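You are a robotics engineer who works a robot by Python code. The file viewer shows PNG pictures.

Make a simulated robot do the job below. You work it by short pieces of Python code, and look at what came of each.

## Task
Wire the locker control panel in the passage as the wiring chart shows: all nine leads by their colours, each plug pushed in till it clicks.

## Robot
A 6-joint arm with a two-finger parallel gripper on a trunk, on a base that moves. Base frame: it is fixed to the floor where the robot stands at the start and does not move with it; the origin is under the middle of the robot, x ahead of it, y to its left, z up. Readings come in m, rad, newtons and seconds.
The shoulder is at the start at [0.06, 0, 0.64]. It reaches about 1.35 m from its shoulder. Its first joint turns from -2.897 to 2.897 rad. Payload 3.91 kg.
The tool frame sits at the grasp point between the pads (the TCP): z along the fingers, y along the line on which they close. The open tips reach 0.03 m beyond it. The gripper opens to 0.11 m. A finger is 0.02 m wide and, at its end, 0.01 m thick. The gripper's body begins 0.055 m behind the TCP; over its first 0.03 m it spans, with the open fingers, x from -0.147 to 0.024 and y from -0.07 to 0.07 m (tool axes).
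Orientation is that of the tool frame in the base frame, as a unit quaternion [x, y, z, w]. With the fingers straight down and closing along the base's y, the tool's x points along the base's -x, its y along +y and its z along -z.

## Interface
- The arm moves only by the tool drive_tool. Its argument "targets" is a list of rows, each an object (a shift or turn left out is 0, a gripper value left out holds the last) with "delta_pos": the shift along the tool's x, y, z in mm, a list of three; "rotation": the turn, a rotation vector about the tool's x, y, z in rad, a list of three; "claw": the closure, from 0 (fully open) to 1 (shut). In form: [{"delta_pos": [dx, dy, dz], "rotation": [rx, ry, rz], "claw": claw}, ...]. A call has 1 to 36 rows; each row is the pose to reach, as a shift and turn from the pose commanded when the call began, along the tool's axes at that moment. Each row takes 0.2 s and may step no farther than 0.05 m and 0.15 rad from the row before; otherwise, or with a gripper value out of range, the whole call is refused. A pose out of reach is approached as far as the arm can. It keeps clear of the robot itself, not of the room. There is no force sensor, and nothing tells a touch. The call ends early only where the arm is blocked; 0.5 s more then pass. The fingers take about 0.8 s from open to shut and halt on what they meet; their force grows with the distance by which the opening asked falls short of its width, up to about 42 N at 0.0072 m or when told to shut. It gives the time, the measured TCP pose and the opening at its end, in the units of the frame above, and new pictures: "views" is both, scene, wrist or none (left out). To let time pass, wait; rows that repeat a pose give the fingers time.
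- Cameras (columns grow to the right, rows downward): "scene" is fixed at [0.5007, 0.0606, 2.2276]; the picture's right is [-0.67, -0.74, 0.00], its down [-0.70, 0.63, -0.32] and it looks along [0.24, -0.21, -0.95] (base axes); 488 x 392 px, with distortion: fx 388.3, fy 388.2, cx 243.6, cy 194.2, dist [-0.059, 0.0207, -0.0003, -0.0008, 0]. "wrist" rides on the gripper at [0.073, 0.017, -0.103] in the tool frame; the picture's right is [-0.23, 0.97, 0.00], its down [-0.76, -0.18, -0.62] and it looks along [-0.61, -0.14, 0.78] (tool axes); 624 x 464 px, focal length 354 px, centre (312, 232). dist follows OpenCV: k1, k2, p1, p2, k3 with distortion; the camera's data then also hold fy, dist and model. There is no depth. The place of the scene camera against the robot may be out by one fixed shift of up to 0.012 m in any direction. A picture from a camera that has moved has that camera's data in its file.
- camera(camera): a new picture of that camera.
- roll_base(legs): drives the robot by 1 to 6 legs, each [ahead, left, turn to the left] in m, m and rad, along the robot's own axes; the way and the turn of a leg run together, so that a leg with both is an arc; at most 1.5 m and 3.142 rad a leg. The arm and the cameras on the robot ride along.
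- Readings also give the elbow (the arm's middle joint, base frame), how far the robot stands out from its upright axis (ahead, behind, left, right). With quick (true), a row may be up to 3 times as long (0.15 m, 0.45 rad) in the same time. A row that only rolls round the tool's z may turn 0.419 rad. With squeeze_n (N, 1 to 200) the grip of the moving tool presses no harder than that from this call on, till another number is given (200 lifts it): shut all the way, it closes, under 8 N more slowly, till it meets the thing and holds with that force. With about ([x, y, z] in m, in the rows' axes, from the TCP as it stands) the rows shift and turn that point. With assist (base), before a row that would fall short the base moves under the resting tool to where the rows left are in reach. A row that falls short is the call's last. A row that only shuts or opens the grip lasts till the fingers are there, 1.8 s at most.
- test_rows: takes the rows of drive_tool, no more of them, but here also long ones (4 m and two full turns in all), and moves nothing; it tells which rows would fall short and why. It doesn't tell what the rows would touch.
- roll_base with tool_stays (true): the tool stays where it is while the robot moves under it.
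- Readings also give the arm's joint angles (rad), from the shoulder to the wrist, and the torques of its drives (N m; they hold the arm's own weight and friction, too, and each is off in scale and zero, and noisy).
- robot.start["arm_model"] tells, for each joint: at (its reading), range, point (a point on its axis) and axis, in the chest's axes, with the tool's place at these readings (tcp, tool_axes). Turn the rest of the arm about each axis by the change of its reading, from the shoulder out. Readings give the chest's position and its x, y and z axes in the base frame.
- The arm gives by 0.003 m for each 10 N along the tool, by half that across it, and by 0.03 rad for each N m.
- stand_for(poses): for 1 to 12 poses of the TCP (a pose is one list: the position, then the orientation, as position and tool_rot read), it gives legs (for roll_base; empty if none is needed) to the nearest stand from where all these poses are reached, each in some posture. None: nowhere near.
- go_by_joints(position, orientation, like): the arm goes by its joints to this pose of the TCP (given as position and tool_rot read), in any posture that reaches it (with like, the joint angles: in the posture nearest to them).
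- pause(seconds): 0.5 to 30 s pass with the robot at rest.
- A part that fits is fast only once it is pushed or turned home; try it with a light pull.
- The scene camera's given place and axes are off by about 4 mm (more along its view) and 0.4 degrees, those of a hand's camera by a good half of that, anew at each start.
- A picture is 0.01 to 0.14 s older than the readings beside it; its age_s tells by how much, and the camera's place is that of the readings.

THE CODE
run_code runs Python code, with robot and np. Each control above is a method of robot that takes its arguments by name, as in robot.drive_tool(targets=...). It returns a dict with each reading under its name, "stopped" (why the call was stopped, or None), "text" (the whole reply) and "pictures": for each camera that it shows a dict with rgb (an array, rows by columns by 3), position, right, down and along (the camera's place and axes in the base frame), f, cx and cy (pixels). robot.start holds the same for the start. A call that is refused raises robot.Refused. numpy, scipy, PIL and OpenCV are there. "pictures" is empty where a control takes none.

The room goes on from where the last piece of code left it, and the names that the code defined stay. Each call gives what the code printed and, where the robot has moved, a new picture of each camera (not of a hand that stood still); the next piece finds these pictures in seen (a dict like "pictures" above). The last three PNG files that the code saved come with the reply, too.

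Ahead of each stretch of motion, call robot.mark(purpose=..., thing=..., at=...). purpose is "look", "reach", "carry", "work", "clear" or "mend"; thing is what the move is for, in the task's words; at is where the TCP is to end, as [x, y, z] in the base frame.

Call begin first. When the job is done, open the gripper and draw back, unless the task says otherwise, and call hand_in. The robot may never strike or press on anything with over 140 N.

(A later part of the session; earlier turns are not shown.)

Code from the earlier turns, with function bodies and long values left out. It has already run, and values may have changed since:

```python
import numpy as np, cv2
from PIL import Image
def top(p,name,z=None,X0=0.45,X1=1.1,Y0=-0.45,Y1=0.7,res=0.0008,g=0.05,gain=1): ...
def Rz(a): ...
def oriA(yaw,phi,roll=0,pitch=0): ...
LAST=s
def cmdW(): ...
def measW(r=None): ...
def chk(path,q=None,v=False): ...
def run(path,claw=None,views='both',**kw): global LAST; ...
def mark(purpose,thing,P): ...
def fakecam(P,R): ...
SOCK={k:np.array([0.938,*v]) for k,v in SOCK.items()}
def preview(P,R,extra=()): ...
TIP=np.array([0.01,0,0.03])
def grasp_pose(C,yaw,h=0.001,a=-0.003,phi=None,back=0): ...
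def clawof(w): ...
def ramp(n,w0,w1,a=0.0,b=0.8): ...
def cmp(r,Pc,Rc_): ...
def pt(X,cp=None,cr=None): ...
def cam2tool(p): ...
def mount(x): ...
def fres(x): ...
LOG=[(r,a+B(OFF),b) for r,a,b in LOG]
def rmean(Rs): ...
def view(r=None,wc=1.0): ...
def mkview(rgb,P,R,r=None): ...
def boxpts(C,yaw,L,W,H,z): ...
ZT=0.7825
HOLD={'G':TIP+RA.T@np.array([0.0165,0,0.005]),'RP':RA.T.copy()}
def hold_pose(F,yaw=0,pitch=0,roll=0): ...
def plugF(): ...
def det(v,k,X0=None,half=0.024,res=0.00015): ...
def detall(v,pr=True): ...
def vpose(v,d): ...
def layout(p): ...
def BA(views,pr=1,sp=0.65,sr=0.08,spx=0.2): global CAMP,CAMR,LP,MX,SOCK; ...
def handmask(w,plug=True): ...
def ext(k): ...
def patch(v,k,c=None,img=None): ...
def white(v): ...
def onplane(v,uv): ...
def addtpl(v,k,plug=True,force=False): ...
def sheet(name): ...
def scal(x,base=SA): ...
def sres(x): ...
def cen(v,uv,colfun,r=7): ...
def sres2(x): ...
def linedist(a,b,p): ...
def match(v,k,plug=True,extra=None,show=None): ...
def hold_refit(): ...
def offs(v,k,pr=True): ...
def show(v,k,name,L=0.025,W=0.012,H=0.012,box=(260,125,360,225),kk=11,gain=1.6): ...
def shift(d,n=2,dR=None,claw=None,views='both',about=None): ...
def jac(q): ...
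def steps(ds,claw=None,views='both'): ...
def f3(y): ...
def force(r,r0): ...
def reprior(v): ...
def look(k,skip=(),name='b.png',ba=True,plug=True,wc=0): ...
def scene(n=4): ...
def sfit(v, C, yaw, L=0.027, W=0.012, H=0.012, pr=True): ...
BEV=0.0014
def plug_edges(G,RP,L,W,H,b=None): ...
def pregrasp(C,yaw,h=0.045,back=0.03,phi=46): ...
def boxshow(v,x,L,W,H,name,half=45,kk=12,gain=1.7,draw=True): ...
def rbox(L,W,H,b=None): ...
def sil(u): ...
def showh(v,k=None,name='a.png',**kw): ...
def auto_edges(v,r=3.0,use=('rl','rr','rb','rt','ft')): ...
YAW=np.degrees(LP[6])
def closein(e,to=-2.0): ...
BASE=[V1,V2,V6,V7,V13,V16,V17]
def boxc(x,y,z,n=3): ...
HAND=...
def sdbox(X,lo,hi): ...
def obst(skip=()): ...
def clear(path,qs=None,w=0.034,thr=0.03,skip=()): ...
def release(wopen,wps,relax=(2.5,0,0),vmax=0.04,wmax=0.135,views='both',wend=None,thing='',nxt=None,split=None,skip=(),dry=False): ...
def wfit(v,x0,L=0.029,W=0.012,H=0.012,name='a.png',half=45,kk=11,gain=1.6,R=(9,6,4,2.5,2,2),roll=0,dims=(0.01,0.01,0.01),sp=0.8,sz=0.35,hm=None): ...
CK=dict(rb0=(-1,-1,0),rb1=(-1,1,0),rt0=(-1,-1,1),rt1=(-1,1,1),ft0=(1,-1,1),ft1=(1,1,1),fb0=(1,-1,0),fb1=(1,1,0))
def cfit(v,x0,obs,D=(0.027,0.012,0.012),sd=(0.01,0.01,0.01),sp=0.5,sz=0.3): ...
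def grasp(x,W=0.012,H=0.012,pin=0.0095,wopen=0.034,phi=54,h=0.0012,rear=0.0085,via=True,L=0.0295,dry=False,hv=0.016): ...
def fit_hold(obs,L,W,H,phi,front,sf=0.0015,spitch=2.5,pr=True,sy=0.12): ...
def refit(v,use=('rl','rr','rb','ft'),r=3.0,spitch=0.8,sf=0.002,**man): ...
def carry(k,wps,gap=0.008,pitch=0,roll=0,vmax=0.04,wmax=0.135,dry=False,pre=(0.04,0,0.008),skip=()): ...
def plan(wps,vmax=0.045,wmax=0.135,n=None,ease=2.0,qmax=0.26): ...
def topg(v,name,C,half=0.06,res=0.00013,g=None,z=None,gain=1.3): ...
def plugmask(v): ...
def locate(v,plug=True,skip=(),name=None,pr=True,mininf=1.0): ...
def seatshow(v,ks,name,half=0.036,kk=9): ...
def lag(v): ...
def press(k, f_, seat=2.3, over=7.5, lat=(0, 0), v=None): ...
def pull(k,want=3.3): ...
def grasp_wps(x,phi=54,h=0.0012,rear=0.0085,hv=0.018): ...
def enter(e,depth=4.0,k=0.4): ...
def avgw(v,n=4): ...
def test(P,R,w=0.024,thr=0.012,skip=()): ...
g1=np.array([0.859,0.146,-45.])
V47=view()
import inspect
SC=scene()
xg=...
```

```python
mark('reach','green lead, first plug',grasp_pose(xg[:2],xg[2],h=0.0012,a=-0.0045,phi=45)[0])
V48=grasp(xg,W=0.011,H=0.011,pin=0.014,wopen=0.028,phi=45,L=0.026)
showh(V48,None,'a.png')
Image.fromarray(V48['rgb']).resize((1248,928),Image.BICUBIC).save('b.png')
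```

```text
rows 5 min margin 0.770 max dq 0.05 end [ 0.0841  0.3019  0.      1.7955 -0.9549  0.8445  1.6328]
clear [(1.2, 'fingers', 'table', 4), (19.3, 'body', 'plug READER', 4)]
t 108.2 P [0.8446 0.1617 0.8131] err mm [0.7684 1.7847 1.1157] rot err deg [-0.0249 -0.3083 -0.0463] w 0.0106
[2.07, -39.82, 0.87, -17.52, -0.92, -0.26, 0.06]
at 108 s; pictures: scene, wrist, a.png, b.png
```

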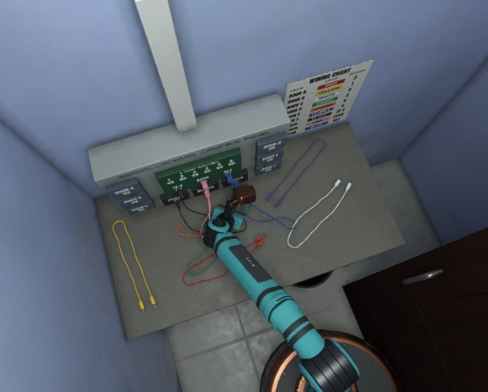

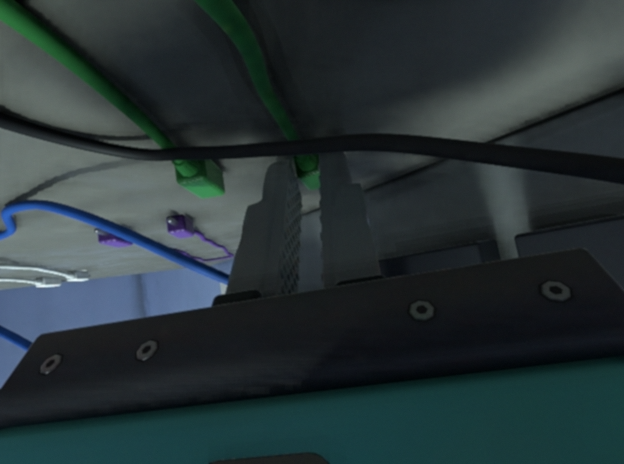

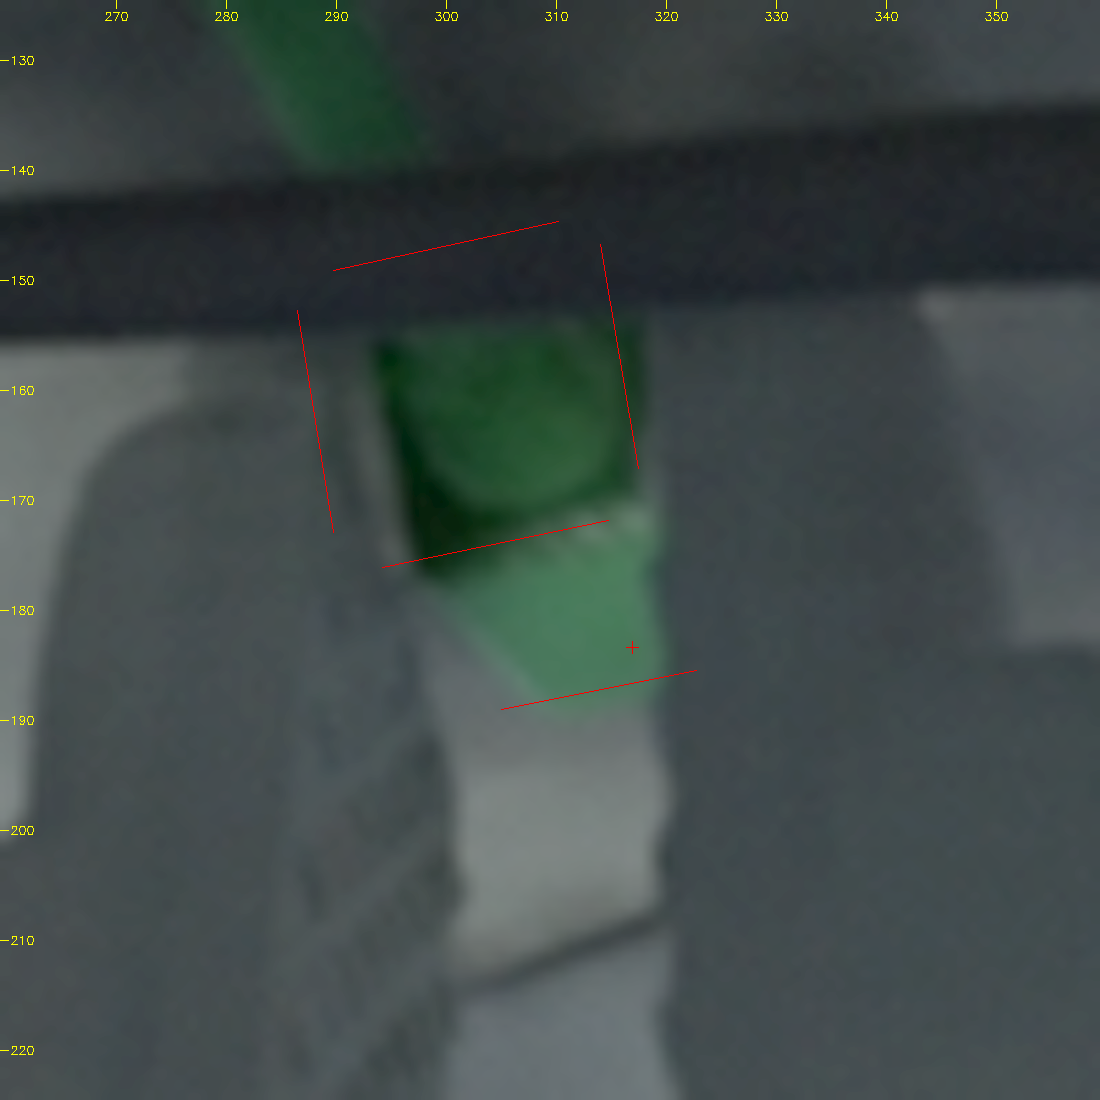

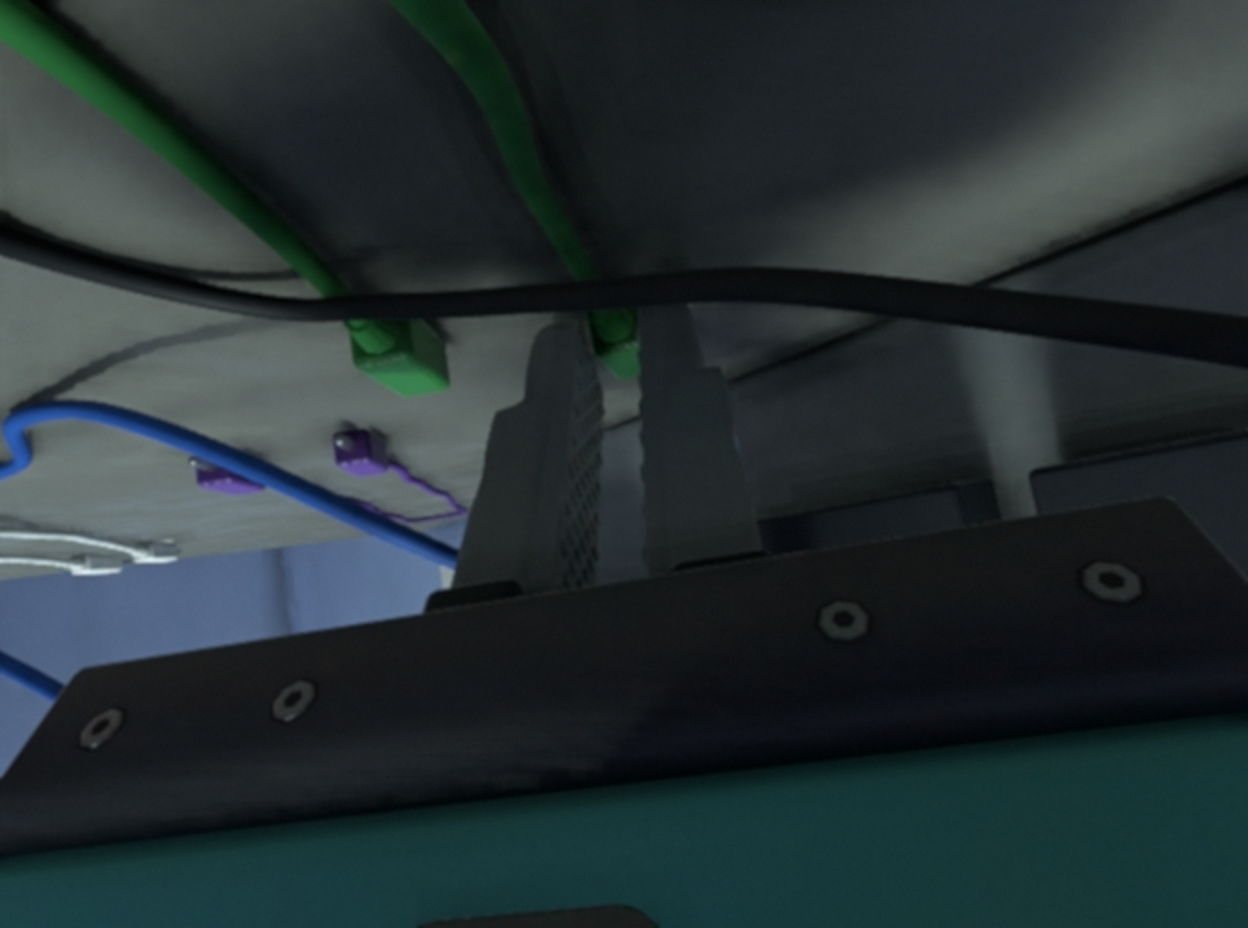

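```python
print(HOLD['front'])
o=refit(V48,use=(),rl=[(293.3,157),(296.6,173)],ft=[(309,189.5),(318,188.2)],rt=[(301,177),(315,172.6)],spitch=0.8,sf=0.003)
showh(V48,None,'a.png',gain=2.0)
print(HOLD['G'])
```

```text
0.017499999999999998
hold front,y,up,pitch [29.64  0.13  2.   -0.76] [1.31 0.12 0.35 0.57] res [-0.8 -1.8 -0.5  1.   0.1 -1.4]
[-0.0124  0.0001  0.0495]
at 108 s; pictures: a.png
```

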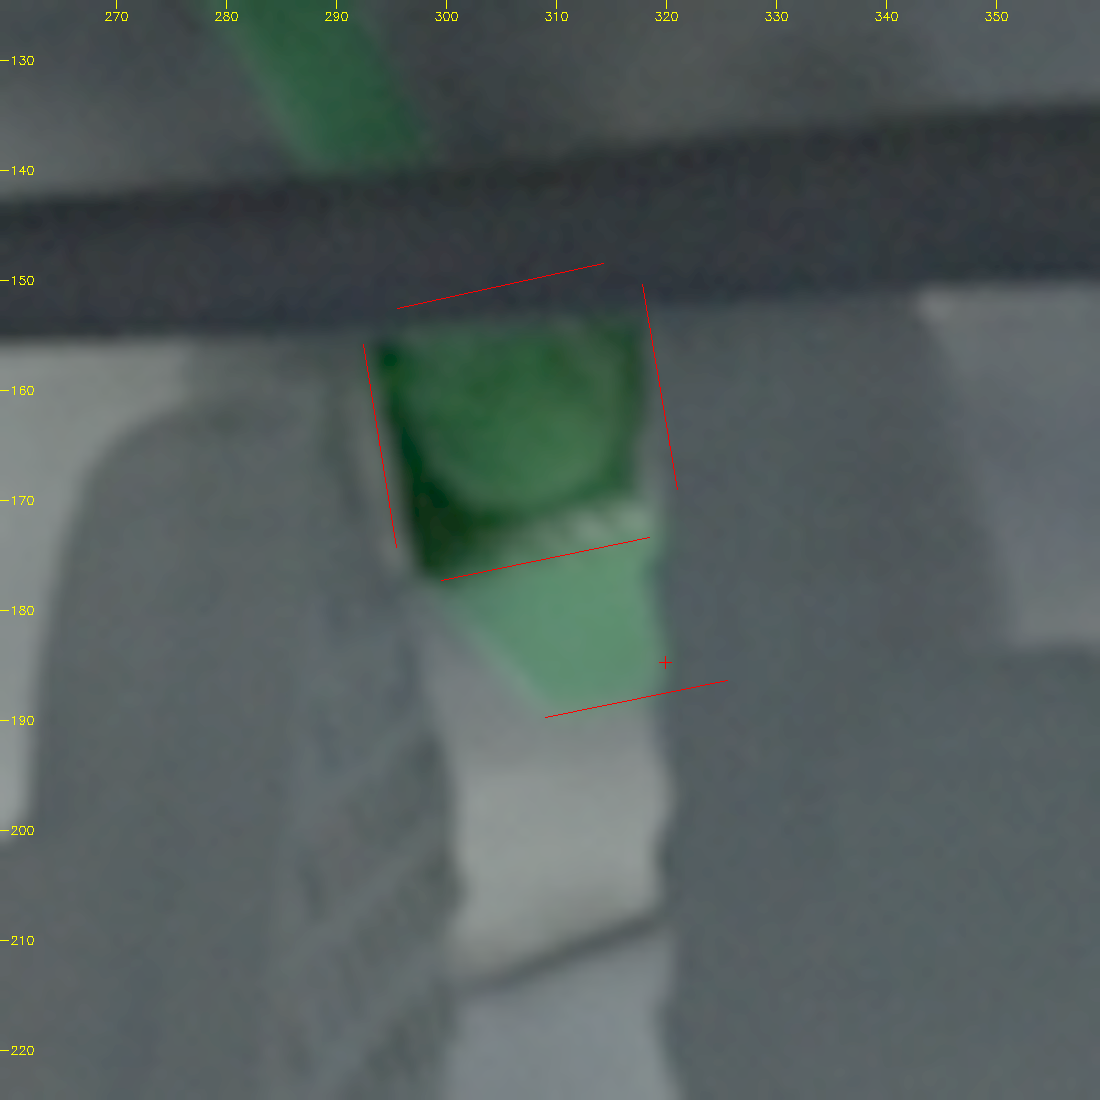

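```python
print([ (round(l[0]['t'],1),l[0]['width']) for l in LOG if 0.005<l[0]['width']<0.02][::4])
for y in(-0.0053,0.0053):
    print([np.round(pt(np.array([x,y,z])),1) for x,z in((0.01,0.03),(-0.01,0.03),(0.01,0),(-0.01,0))])
boxshow(V48,xg,0.026,0.011,0.011,'a.png',gain=2.0)
Va=avgw(V48)
c=cv2.resize(Va['rgb'][130:230,160:360],None,fx=7,fy=7,interpolation=cv2.INTER_CUBIC);c=(255*(c/255.)**(1/2.0)).astype(np.uint8);Image.fromarray(c).save('b.png')
boxshow(V47,[0.824,0.122,-48],0.026,0.011,0.011,'c.png')
```

```text
[(12.7, 0.0119), (20.6, 0.0119), (31.1, 0.0119), (39.1, 0.0119), (51.8, 0.0148), (56.6, 0.0148), (70.1, 0.0147), (81.5, 0.0157), (86.2, 0.0157), (98.3, 0.0158)]
[array([291.3, 158.1]), array([303.2, 197.9]), array([287.3, 198.3]), array([301.6, 241.4])]
[array([316.5, 152.7]), array([326.5, 193.3]), array([317.3, 192.3]), array([329. , 236.5])]
at 108 s; pictures: a.png, b.png, c.png
```

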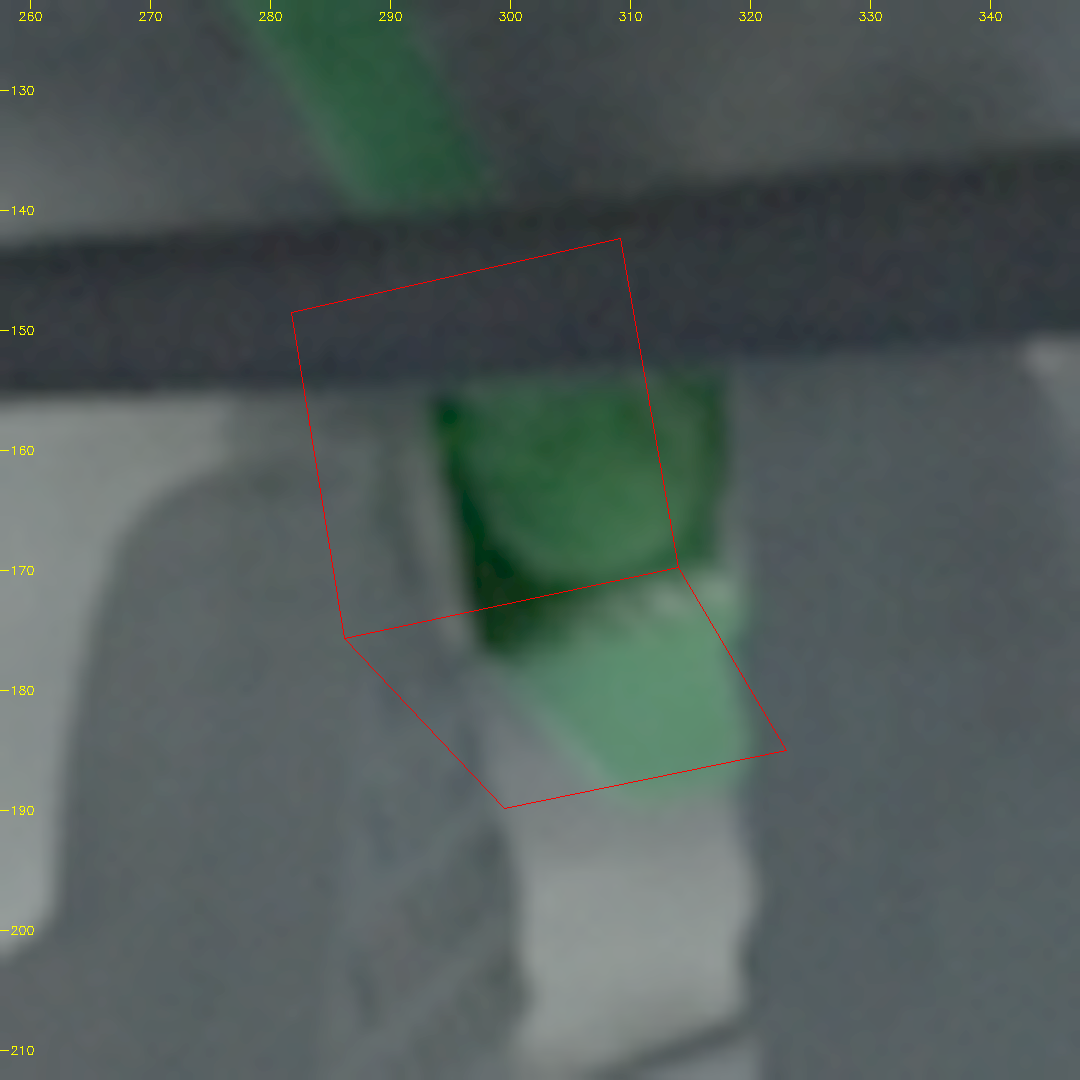

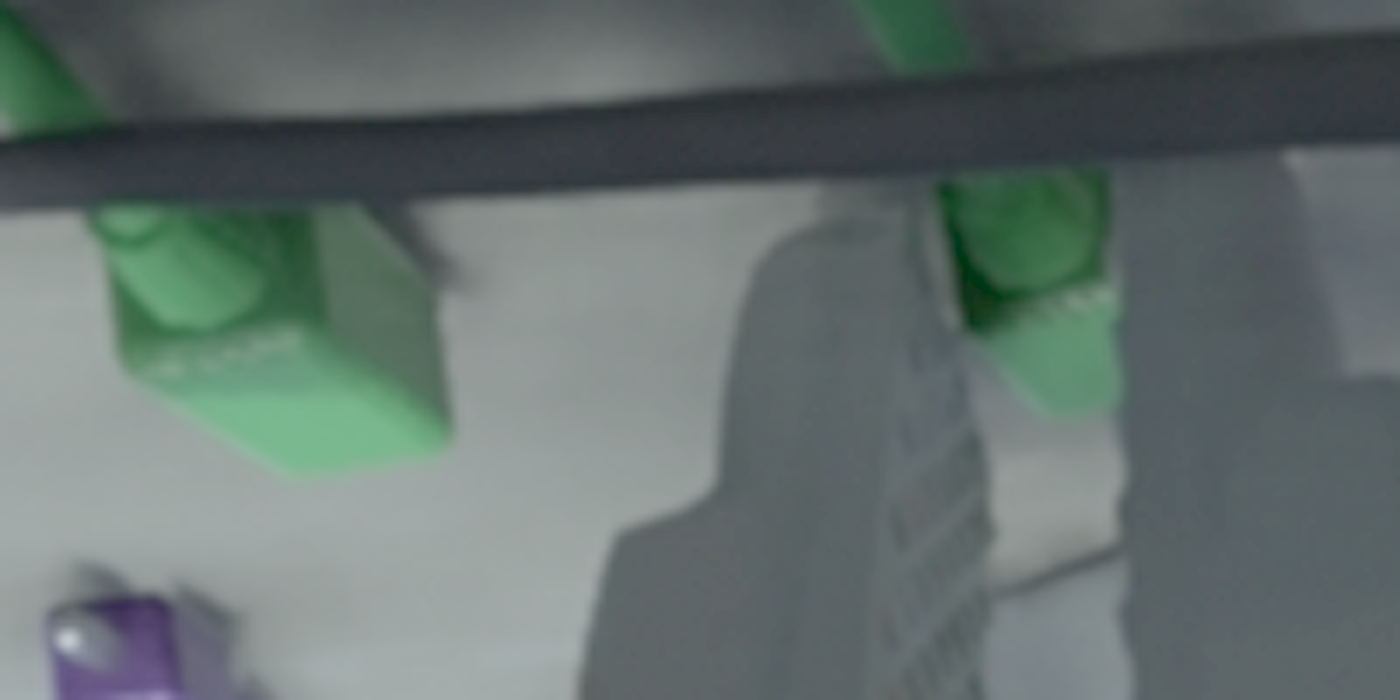

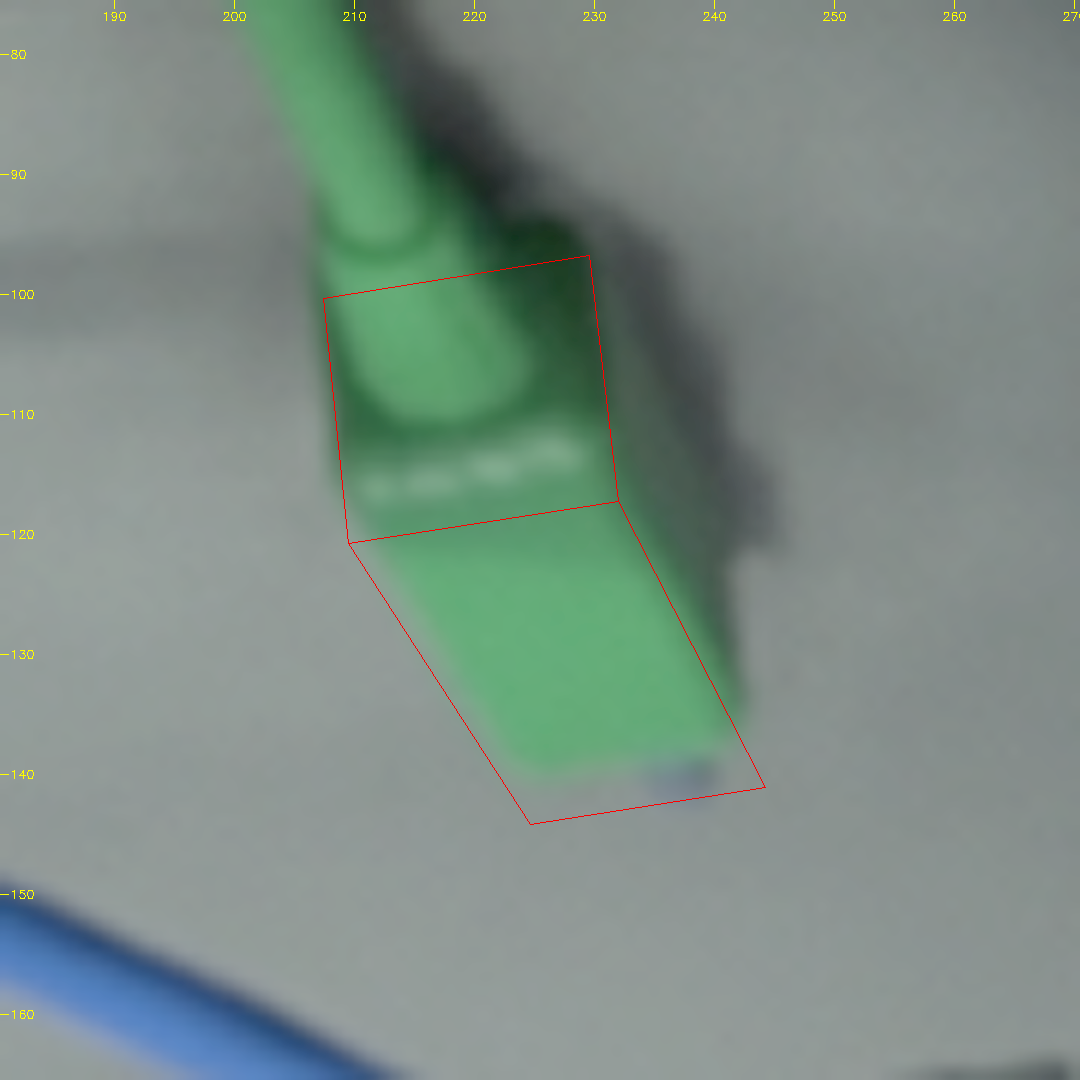

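```python
D11=(0.026,0.011,0.011)
xa=cfit(V47,[0.824,0.122,-48],dict(rb0=(206.5,96.5),rb1=(228.5,92.5),rt0=(208.5,118),rt1=(231.5,114),ft0=(223.5,141),ft1=(243,137.5)),D=D11,sd=(2,1,1))
xb=cfit(V48,xa,dict(rt0=(176.4,182.4),rt1=(205.5,177.4),ft0=(200.9,198.4),ft1=(224.5,193.1),fb1=(222.4,171)),D=D11,sd=(2,1,1))
boxshow(Va,xa,0.026,0.011,0.011,'a.png',gain=2.0)
xc=cfit(V48,xg,dict(rt0=(297.5,178.3),ft0=(308.5,190.5)),D=D11)
boxshow(Va,xc,0.026,0.011,0.011,'b.png',gain=2.0)
P,R=measW();print(P+R@TIP, Rz(xg[2]).T@(np.r_[xc[:2],ZT]-(P+R@TIP)))
SC=scene(8);top(SC,'c.png',X0=0.7,X1=0.98,Y0=0.0,Y1=0.35,res=0.0003,gain=1.5)
```

```text
corner fit [821.8 125.3 -48.   -0.    0.   24.7  10.9  11.3] max res 0.3 shift mm [-2.2  3.3]
corner fit [820.7 129.3 -48.8  -0.   -0.1  25.5  10.5  10.1] max res 0.6 shift mm [-1.1  4. ]
corner fit [864.7 146.1 -40.9  -0.1   0.4  26.   11.   11. ] max res 0.4 shift mm [ 6.8 -1.6]
[0.8555 0.1525 0.7849] [ 0.0111  0.0013 -0.0024]
at 108 s; pictures: a.png, b.png, c.png
```

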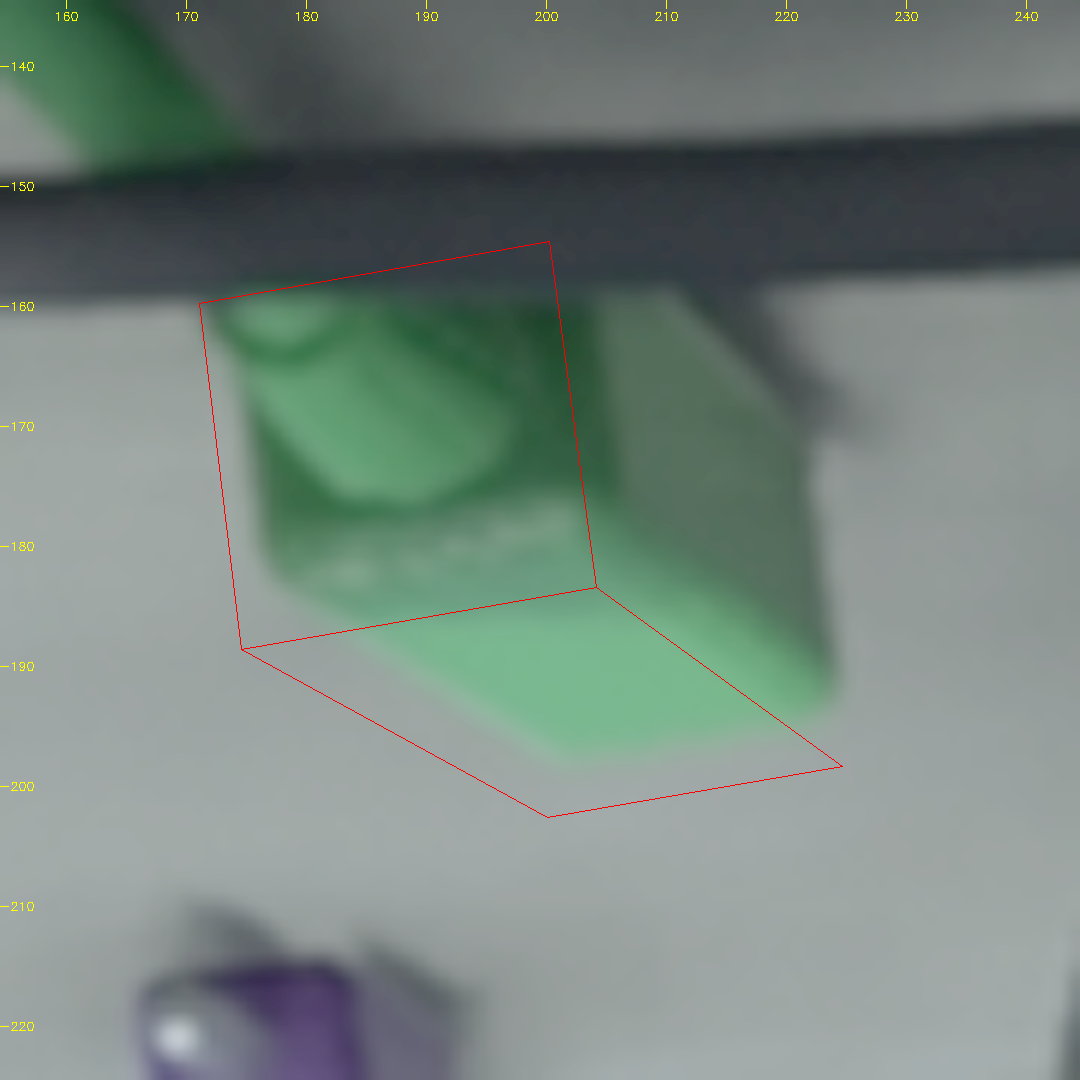

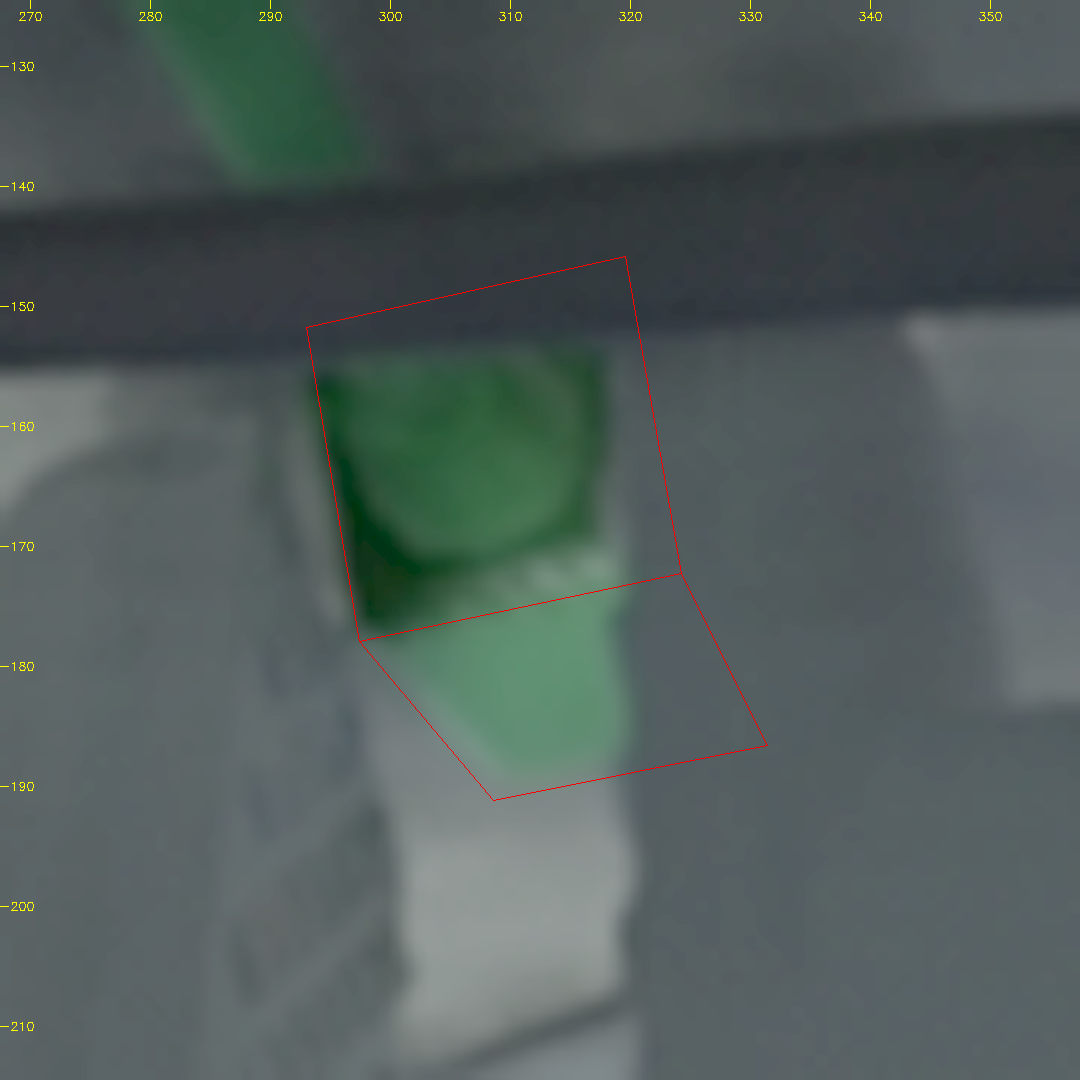

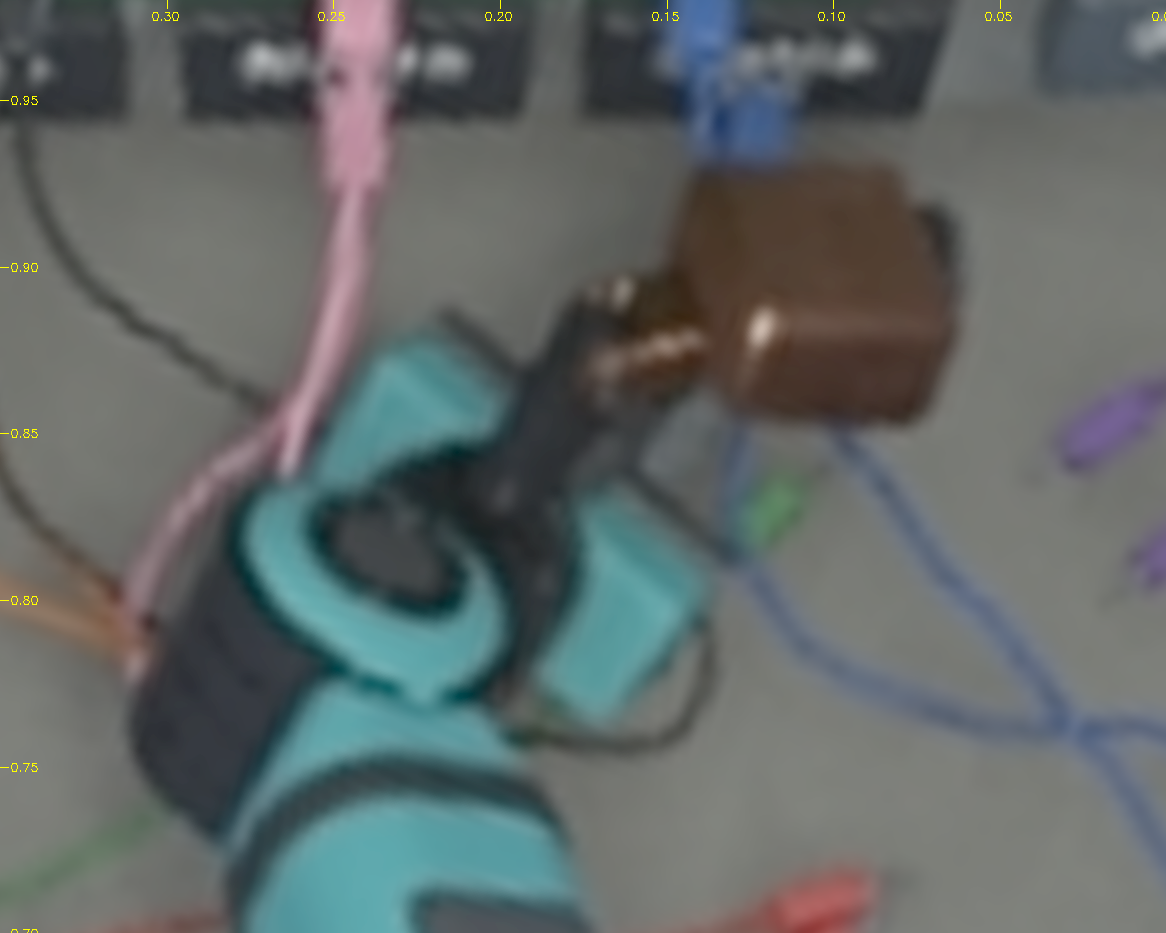

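```python
P,R=cmdW()
print('cam low',(P+HAND['cam']@R.T)[:,2].min()-ZT, (P+HAND['cam']@R.T).mean(0))
Pm,Rm=measW();d=Rz(xg[2])[:,0]
T=P+R@TIP+0.011*d;C=T+0.0045*d
P2,R2=grasp_pose(C[:2],xg[2],h=0.0006,a=-0.0045,phi=53)
P1,R1=grasp_pose(C[:2],xg[2],h=0.003,a=-0.0115,phi=50.5)
pa=[(P,R)]+plan([(P1,R1),(P2,R2)],vmax=0.012,wmax=0.07)
qs=chk(pa);clear(pa,qs,w=0.022,thr=0.02)
print('cam low',(P2+HAND['cam']@R2.T)[:,2].min()-ZT, (P2+HAND['cam']@R2.T).mean(0))
```

```text
cam low 0.038676659402887004 [0.7533 0.2636 0.8355]
rows 5 min margin 0.735 max dq 0.08 end [ 0.07    0.3116  0.      1.8311 -1.1718  0.8543  1.8153]
clear [(0.6, 'fingers', 'table', 4), (16.4, 'body', 'plug READER', 4), (18.1, 'cam', 'table', 4)]
cam low 0.018128300683705856 [0.7573 0.2601 0.8135]
at 108 s; pictures: none, as the robot has not moved
```

```python
T=P+R@TIP+0.012*d;C=T+0.0045*d
P2,R2=grasp_pose(C[:2],xg[2],h=0.0004,a=-0.0045,phi=44)
pa=[(P,R)]+plan([(P2,R2)],vmax=0.007,wmax=0.07)
qs=chk(pa);c=clear(pa,qs,w=0.022,thr=0.02)
assert c[1][0]>4
mark('mend','green lead, first plug: grip it farther forward',P2)
run(pa,clawof(0.022))
V49=view()
Va=avgw(V49)
boxshow(Va,np.r_[C[:2],xg[2]],0.026,0.011,0.011,'a.png',gain=2.0)
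```

```text
rows 5 min margin 0.768 max dq 0.01 end [ 0.102   0.3122  0.      1.7766 -0.9261  0.8362  1.5956]
clear [(0.4, 'fingers', 'table', 4), (11.4, 'gopro', 'plug NET', 4), (15.6, 'body', 'plug READER', 4)]
t 109.9 P [0.8537 0.1527 0.8107] err mm [ 0.3892  0.9381 -0.7268] rot err deg [ 0.1203 -0.1955 -0.1491] w 0.0217
at 110 s; pictures: scene, wrist, a.png
```

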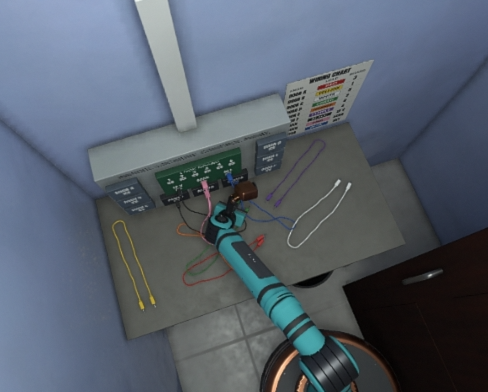

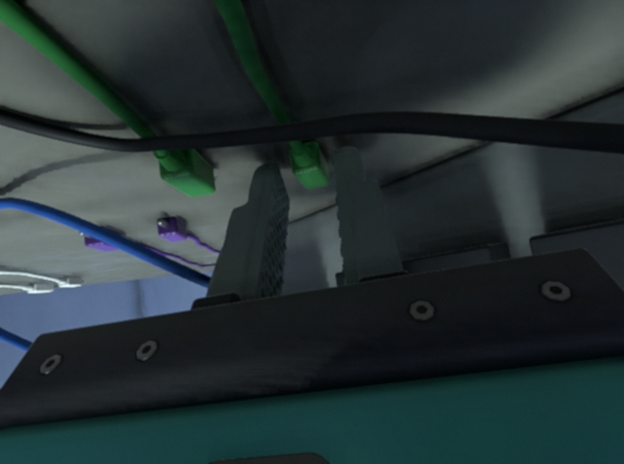

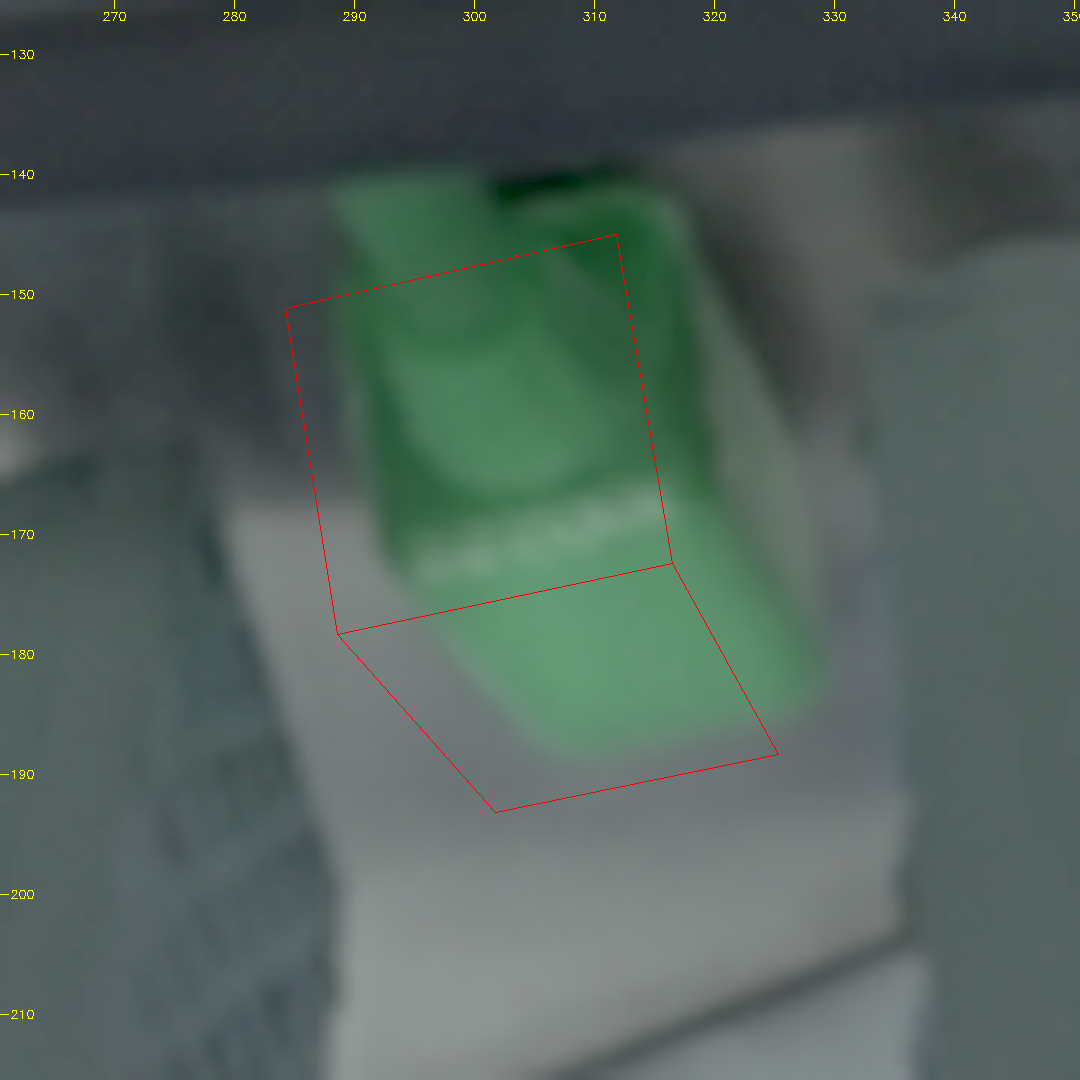

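```python
run([cmdW()],[1.0]);V50=view();Va=avgw(V50)
R0_=oriA(0,44).T
HOLD.update(G=TIP+R0_@[0.0175,0,0.004],RP=R0_,pin=0.014,phi=44,L=0.026,W=0.011,H=0.011,front=0.0175)
showh(Va,None,'a.png',gain=2.0)
```

```text
t 110.5 P [0.8531 0.1525 0.8109] err mm [-0.1609  0.6984 -0.5268] rot err deg [ 0.0683 -0.2514  0.0203] w 0.0109
at 111 s; pictures: scene, wrist, a.png
```

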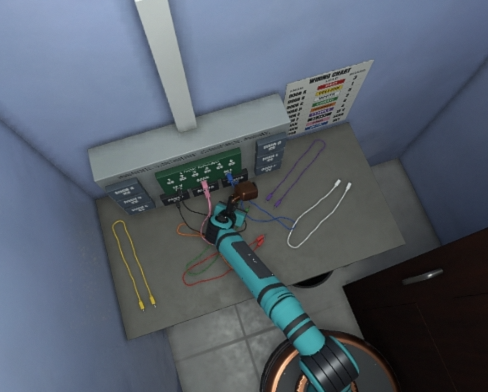

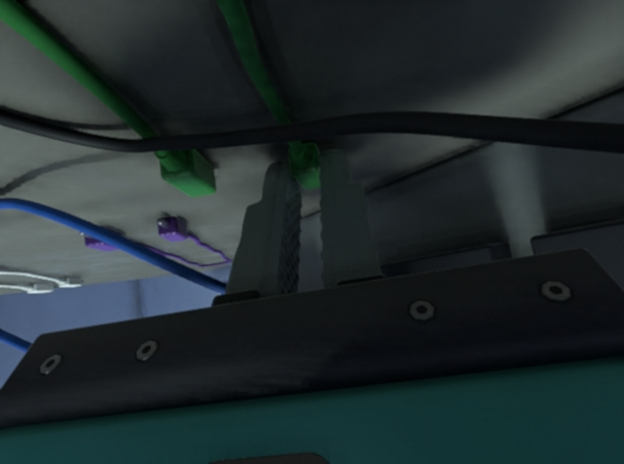

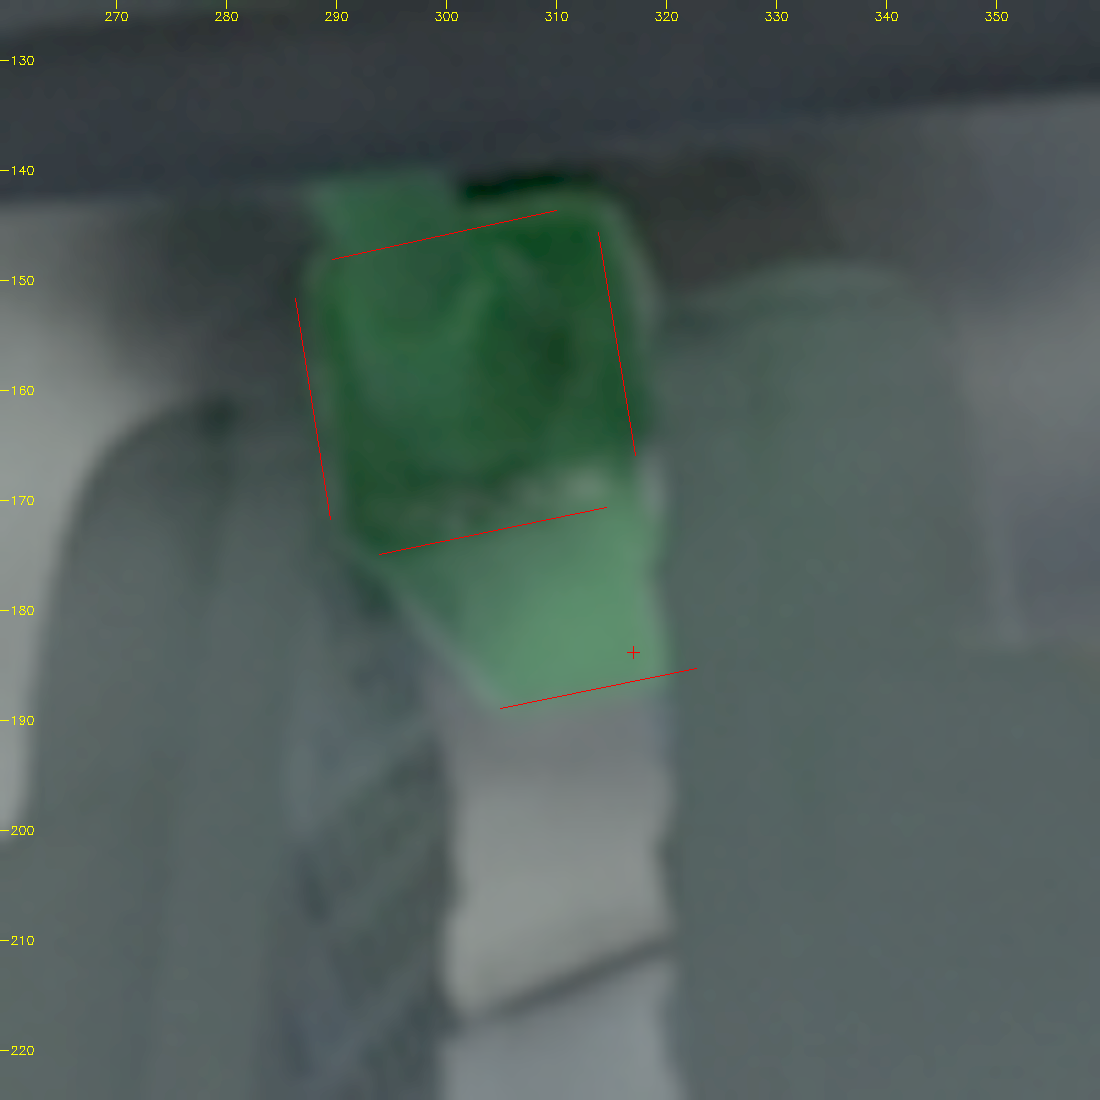

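```python
o=refit(Va,use=(),rl=[(288,155),(290.5,171)],ft=[(307,189.3),(318,187.5)],rb=[(303,144.2),(311,142.3)],rr=[(315.3,147),(316.3,152)],spitch=0.8)
showh(Va,None,'a.png',gain=2.0)
F=plugF();print(F)
wps=[hold_pose(F+[-0.012,0.008,0.055],-39,0),hold_pose([0.835,0.185,0.95],-25,0),hold_pose([0.84,0.255,1.035],-8,0)]
pa=carry('2',wps,dry=True)
qs=chk(pa,v=True)
```

```text
hold front,y,up,pitch [18.38  0.15  4.24 -1.71] [0.97 0.11 0.29 0.58] res [-0.4 -0.5  0.1  1.2 -1.1 -1.3 -0.8 -1.1]
[0.8776 0.1309 0.7871]
rows 12 min margin 0.784 max dq 0.15 end [ 0.0182  0.2426  0.      1.3943 -0.349   0.8357  0.5318]
clear [(3.6, 'fingers', 'board', 12), (8.5, 'fingers', 'table', 0), (13.6, 'gopro', 'plug NET', 0), (16.7, 'body', 'plug READER', 0), (17.1, 'gopro', 'box', 12)]
[[ 0.101   0.304   0.      1.782  -0.929   0.833   1.602 ]
 [ 0.1018  0.3044  0.      1.77   -0.9083  0.844   1.574 ]
 [ 0.1001  0.2806  0.      1.7515 -0.8596  0.8646  1.509 ]
 [ 0.0935  0.2418  0.      1.7307 -0.8049  0.8848  1.4207]
 [ 0.0804  0.1957  0.      1.7239 -0.7631  0.8849  1.3241]
 [ 0.0652  0.154   0.      1.7123 -0.7166  0.8753  1.2086]
 [ 0.0531  0.1314  0.      1.6745 -0.6537  0.8686  1.0734]
 [ 0.0425  0.121   0.      1.6228 -0.5798  0.8676  0.9307]
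 [ 0.028   0.1193  0.      1.5681 -0.4959  0.864   0.7786]
 [ 0.0049  0.1397  0.      1.5194 -0.4166  0.845   0.6421]
 [ 0.0006  0.19    0.      1.4499 -0.3636  0.8391  0.5553]
 [ 0.014   0.2295  0.      1.4077 -0.3524  0.8369  0.5372]
 [ 0.0182  0.2426  0.      1.3943 -0.349   0.8357  0.5318]]
rows 12 min margin 0.784 max dq 0.15 end [ 0.0182  0.2426  0.      1.3943 -0.349   0.8357  0.5318]
at 111 s; pictures: a.png
```

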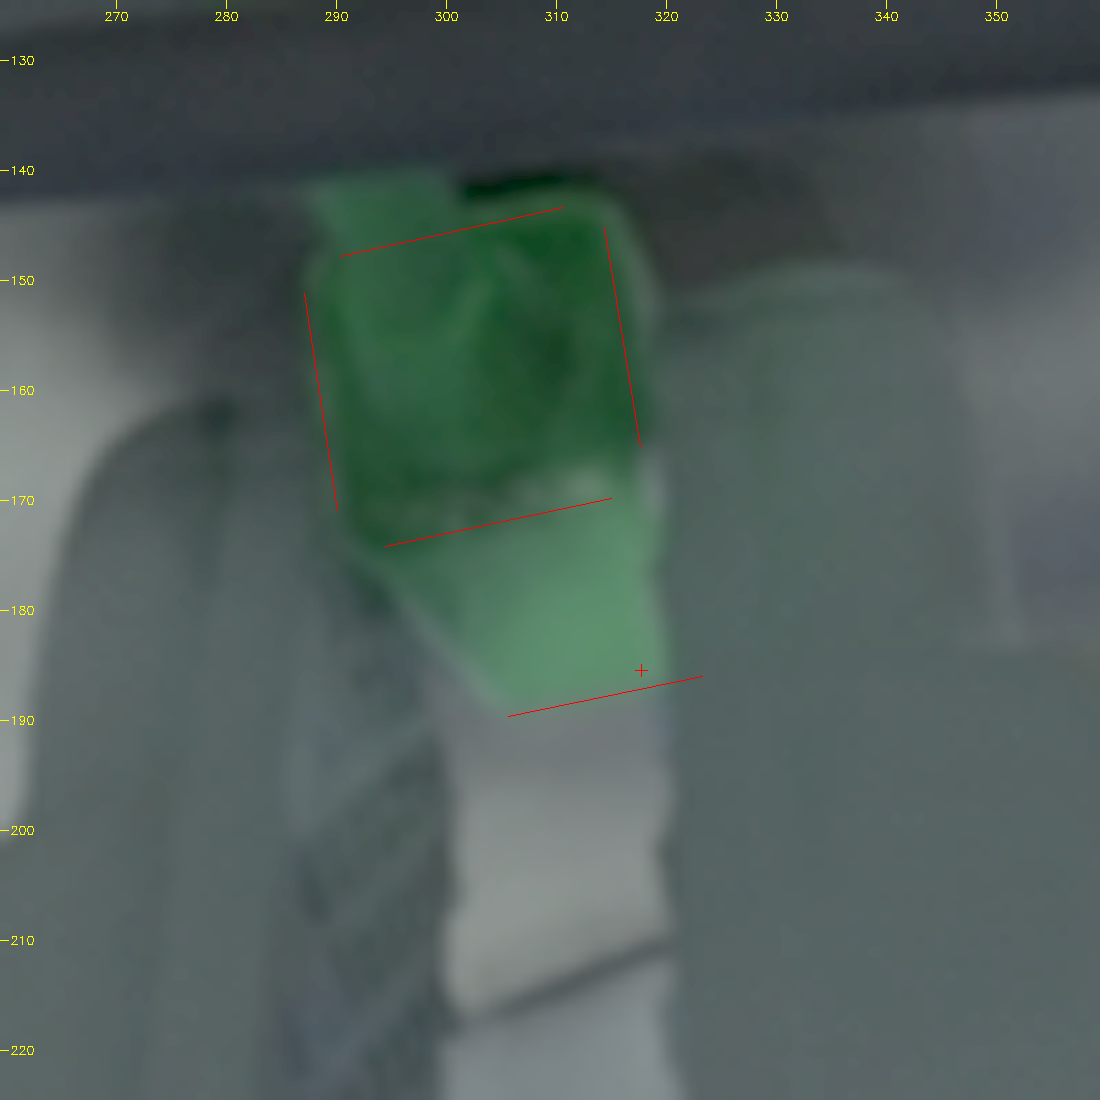

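```python
wps=[hold_pose(F+[-0.022,0.02,0.05],-38,0),hold_pose([0.825,0.19,0.95],-24,0),hold_pose([0.835,0.255,1.035],-8,0)]
mark('carry','green lead, first plug to socket 2',hold_pose(SOCK['2']-[0.022,0,0],YAW)[0])
carry('2',wps)
VIEWS=BASE.copy();v,e,f_,ang=look('2',wc=1);R0=LAST;VS=v
showh(avgw(v),'2','a.png')
```

```text
rows 12 min margin 0.784 max dq 0.15 end [ 0.0182  0.2426  0.      1.3943 -0.349   0.8357  0.5318]
clear [(3.6, 'fingers', 'board', 12), (7.7, 'fingers', 'table', 0), (14.4, 'gopro', 'plug NET', 0), (17.1, 'gopro', 'box', 12), (17.6, 'body', 'plug READER', 0)]
t 113.4 P [0.8736 0.3088 1.0611] err mm [-0.1608  1.2886 -1.2421] rot err deg [0.0228 0.0593 0.0682] w 0.0109
1 det [-0.2  0.2]; 3 tpl [-0.5  0.3] inf 5 bad 0.00; 4 det [-0.7  0. ]; 5 det [-0.8 -0. ]; 6 det [-1.  -0.1]; 12V tpl [-0.2  0.1] inf 21 bad 0.11; SCAN tpl [-0.6 -0. ] inf 32 bad 0.01; NET tpl [-0.9 -0.2] inf 25 bad 0.00; ROUTER tpl [-0.9 -0.5] inf 16 bad 0.00
layout [ 927.4  244.6 1062.7 1036.6  959.7  855.7    6.2   -0.1] sd [0.8 0.3 0.3 0.3 0.3 0.3 1.4 0.5]
mount [ 0.83  1.63  1.46  0.05 -0.08  0.16  0.85] [0.39 0.26 0.67 0.07 0.06 0.06 0.23] chi2 56 123
[ 0.48  0.27 -0.39 -0.04 -0.    0.04] {'1': (-0.1, 0.1), '3': (0.0, -0.3), '4': (0.0, 0.1), '5': (-0.0, 0.1), '6': (-0.0, 0.1), '12V': (0.0, -0.1), 'SCAN': (0.1, -0.0), 'NET': (0.0, -0.0), 'ROUTER': (0.0, 0.0)}
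tau [1.35, -38.67, 0.92, -21.49, -0.39, -1.21, 0.13]
2 tip mm [-7.41  2.21 -0.63] front mm [-21.41   2.19  -0.62] yaw,pitch,roll [ 0.08  0.06 -0.04] pose-cmd [ 0.62  1.81 -1.05]
at 113 s; pictures: scene, wrist, b.png, a.png
```

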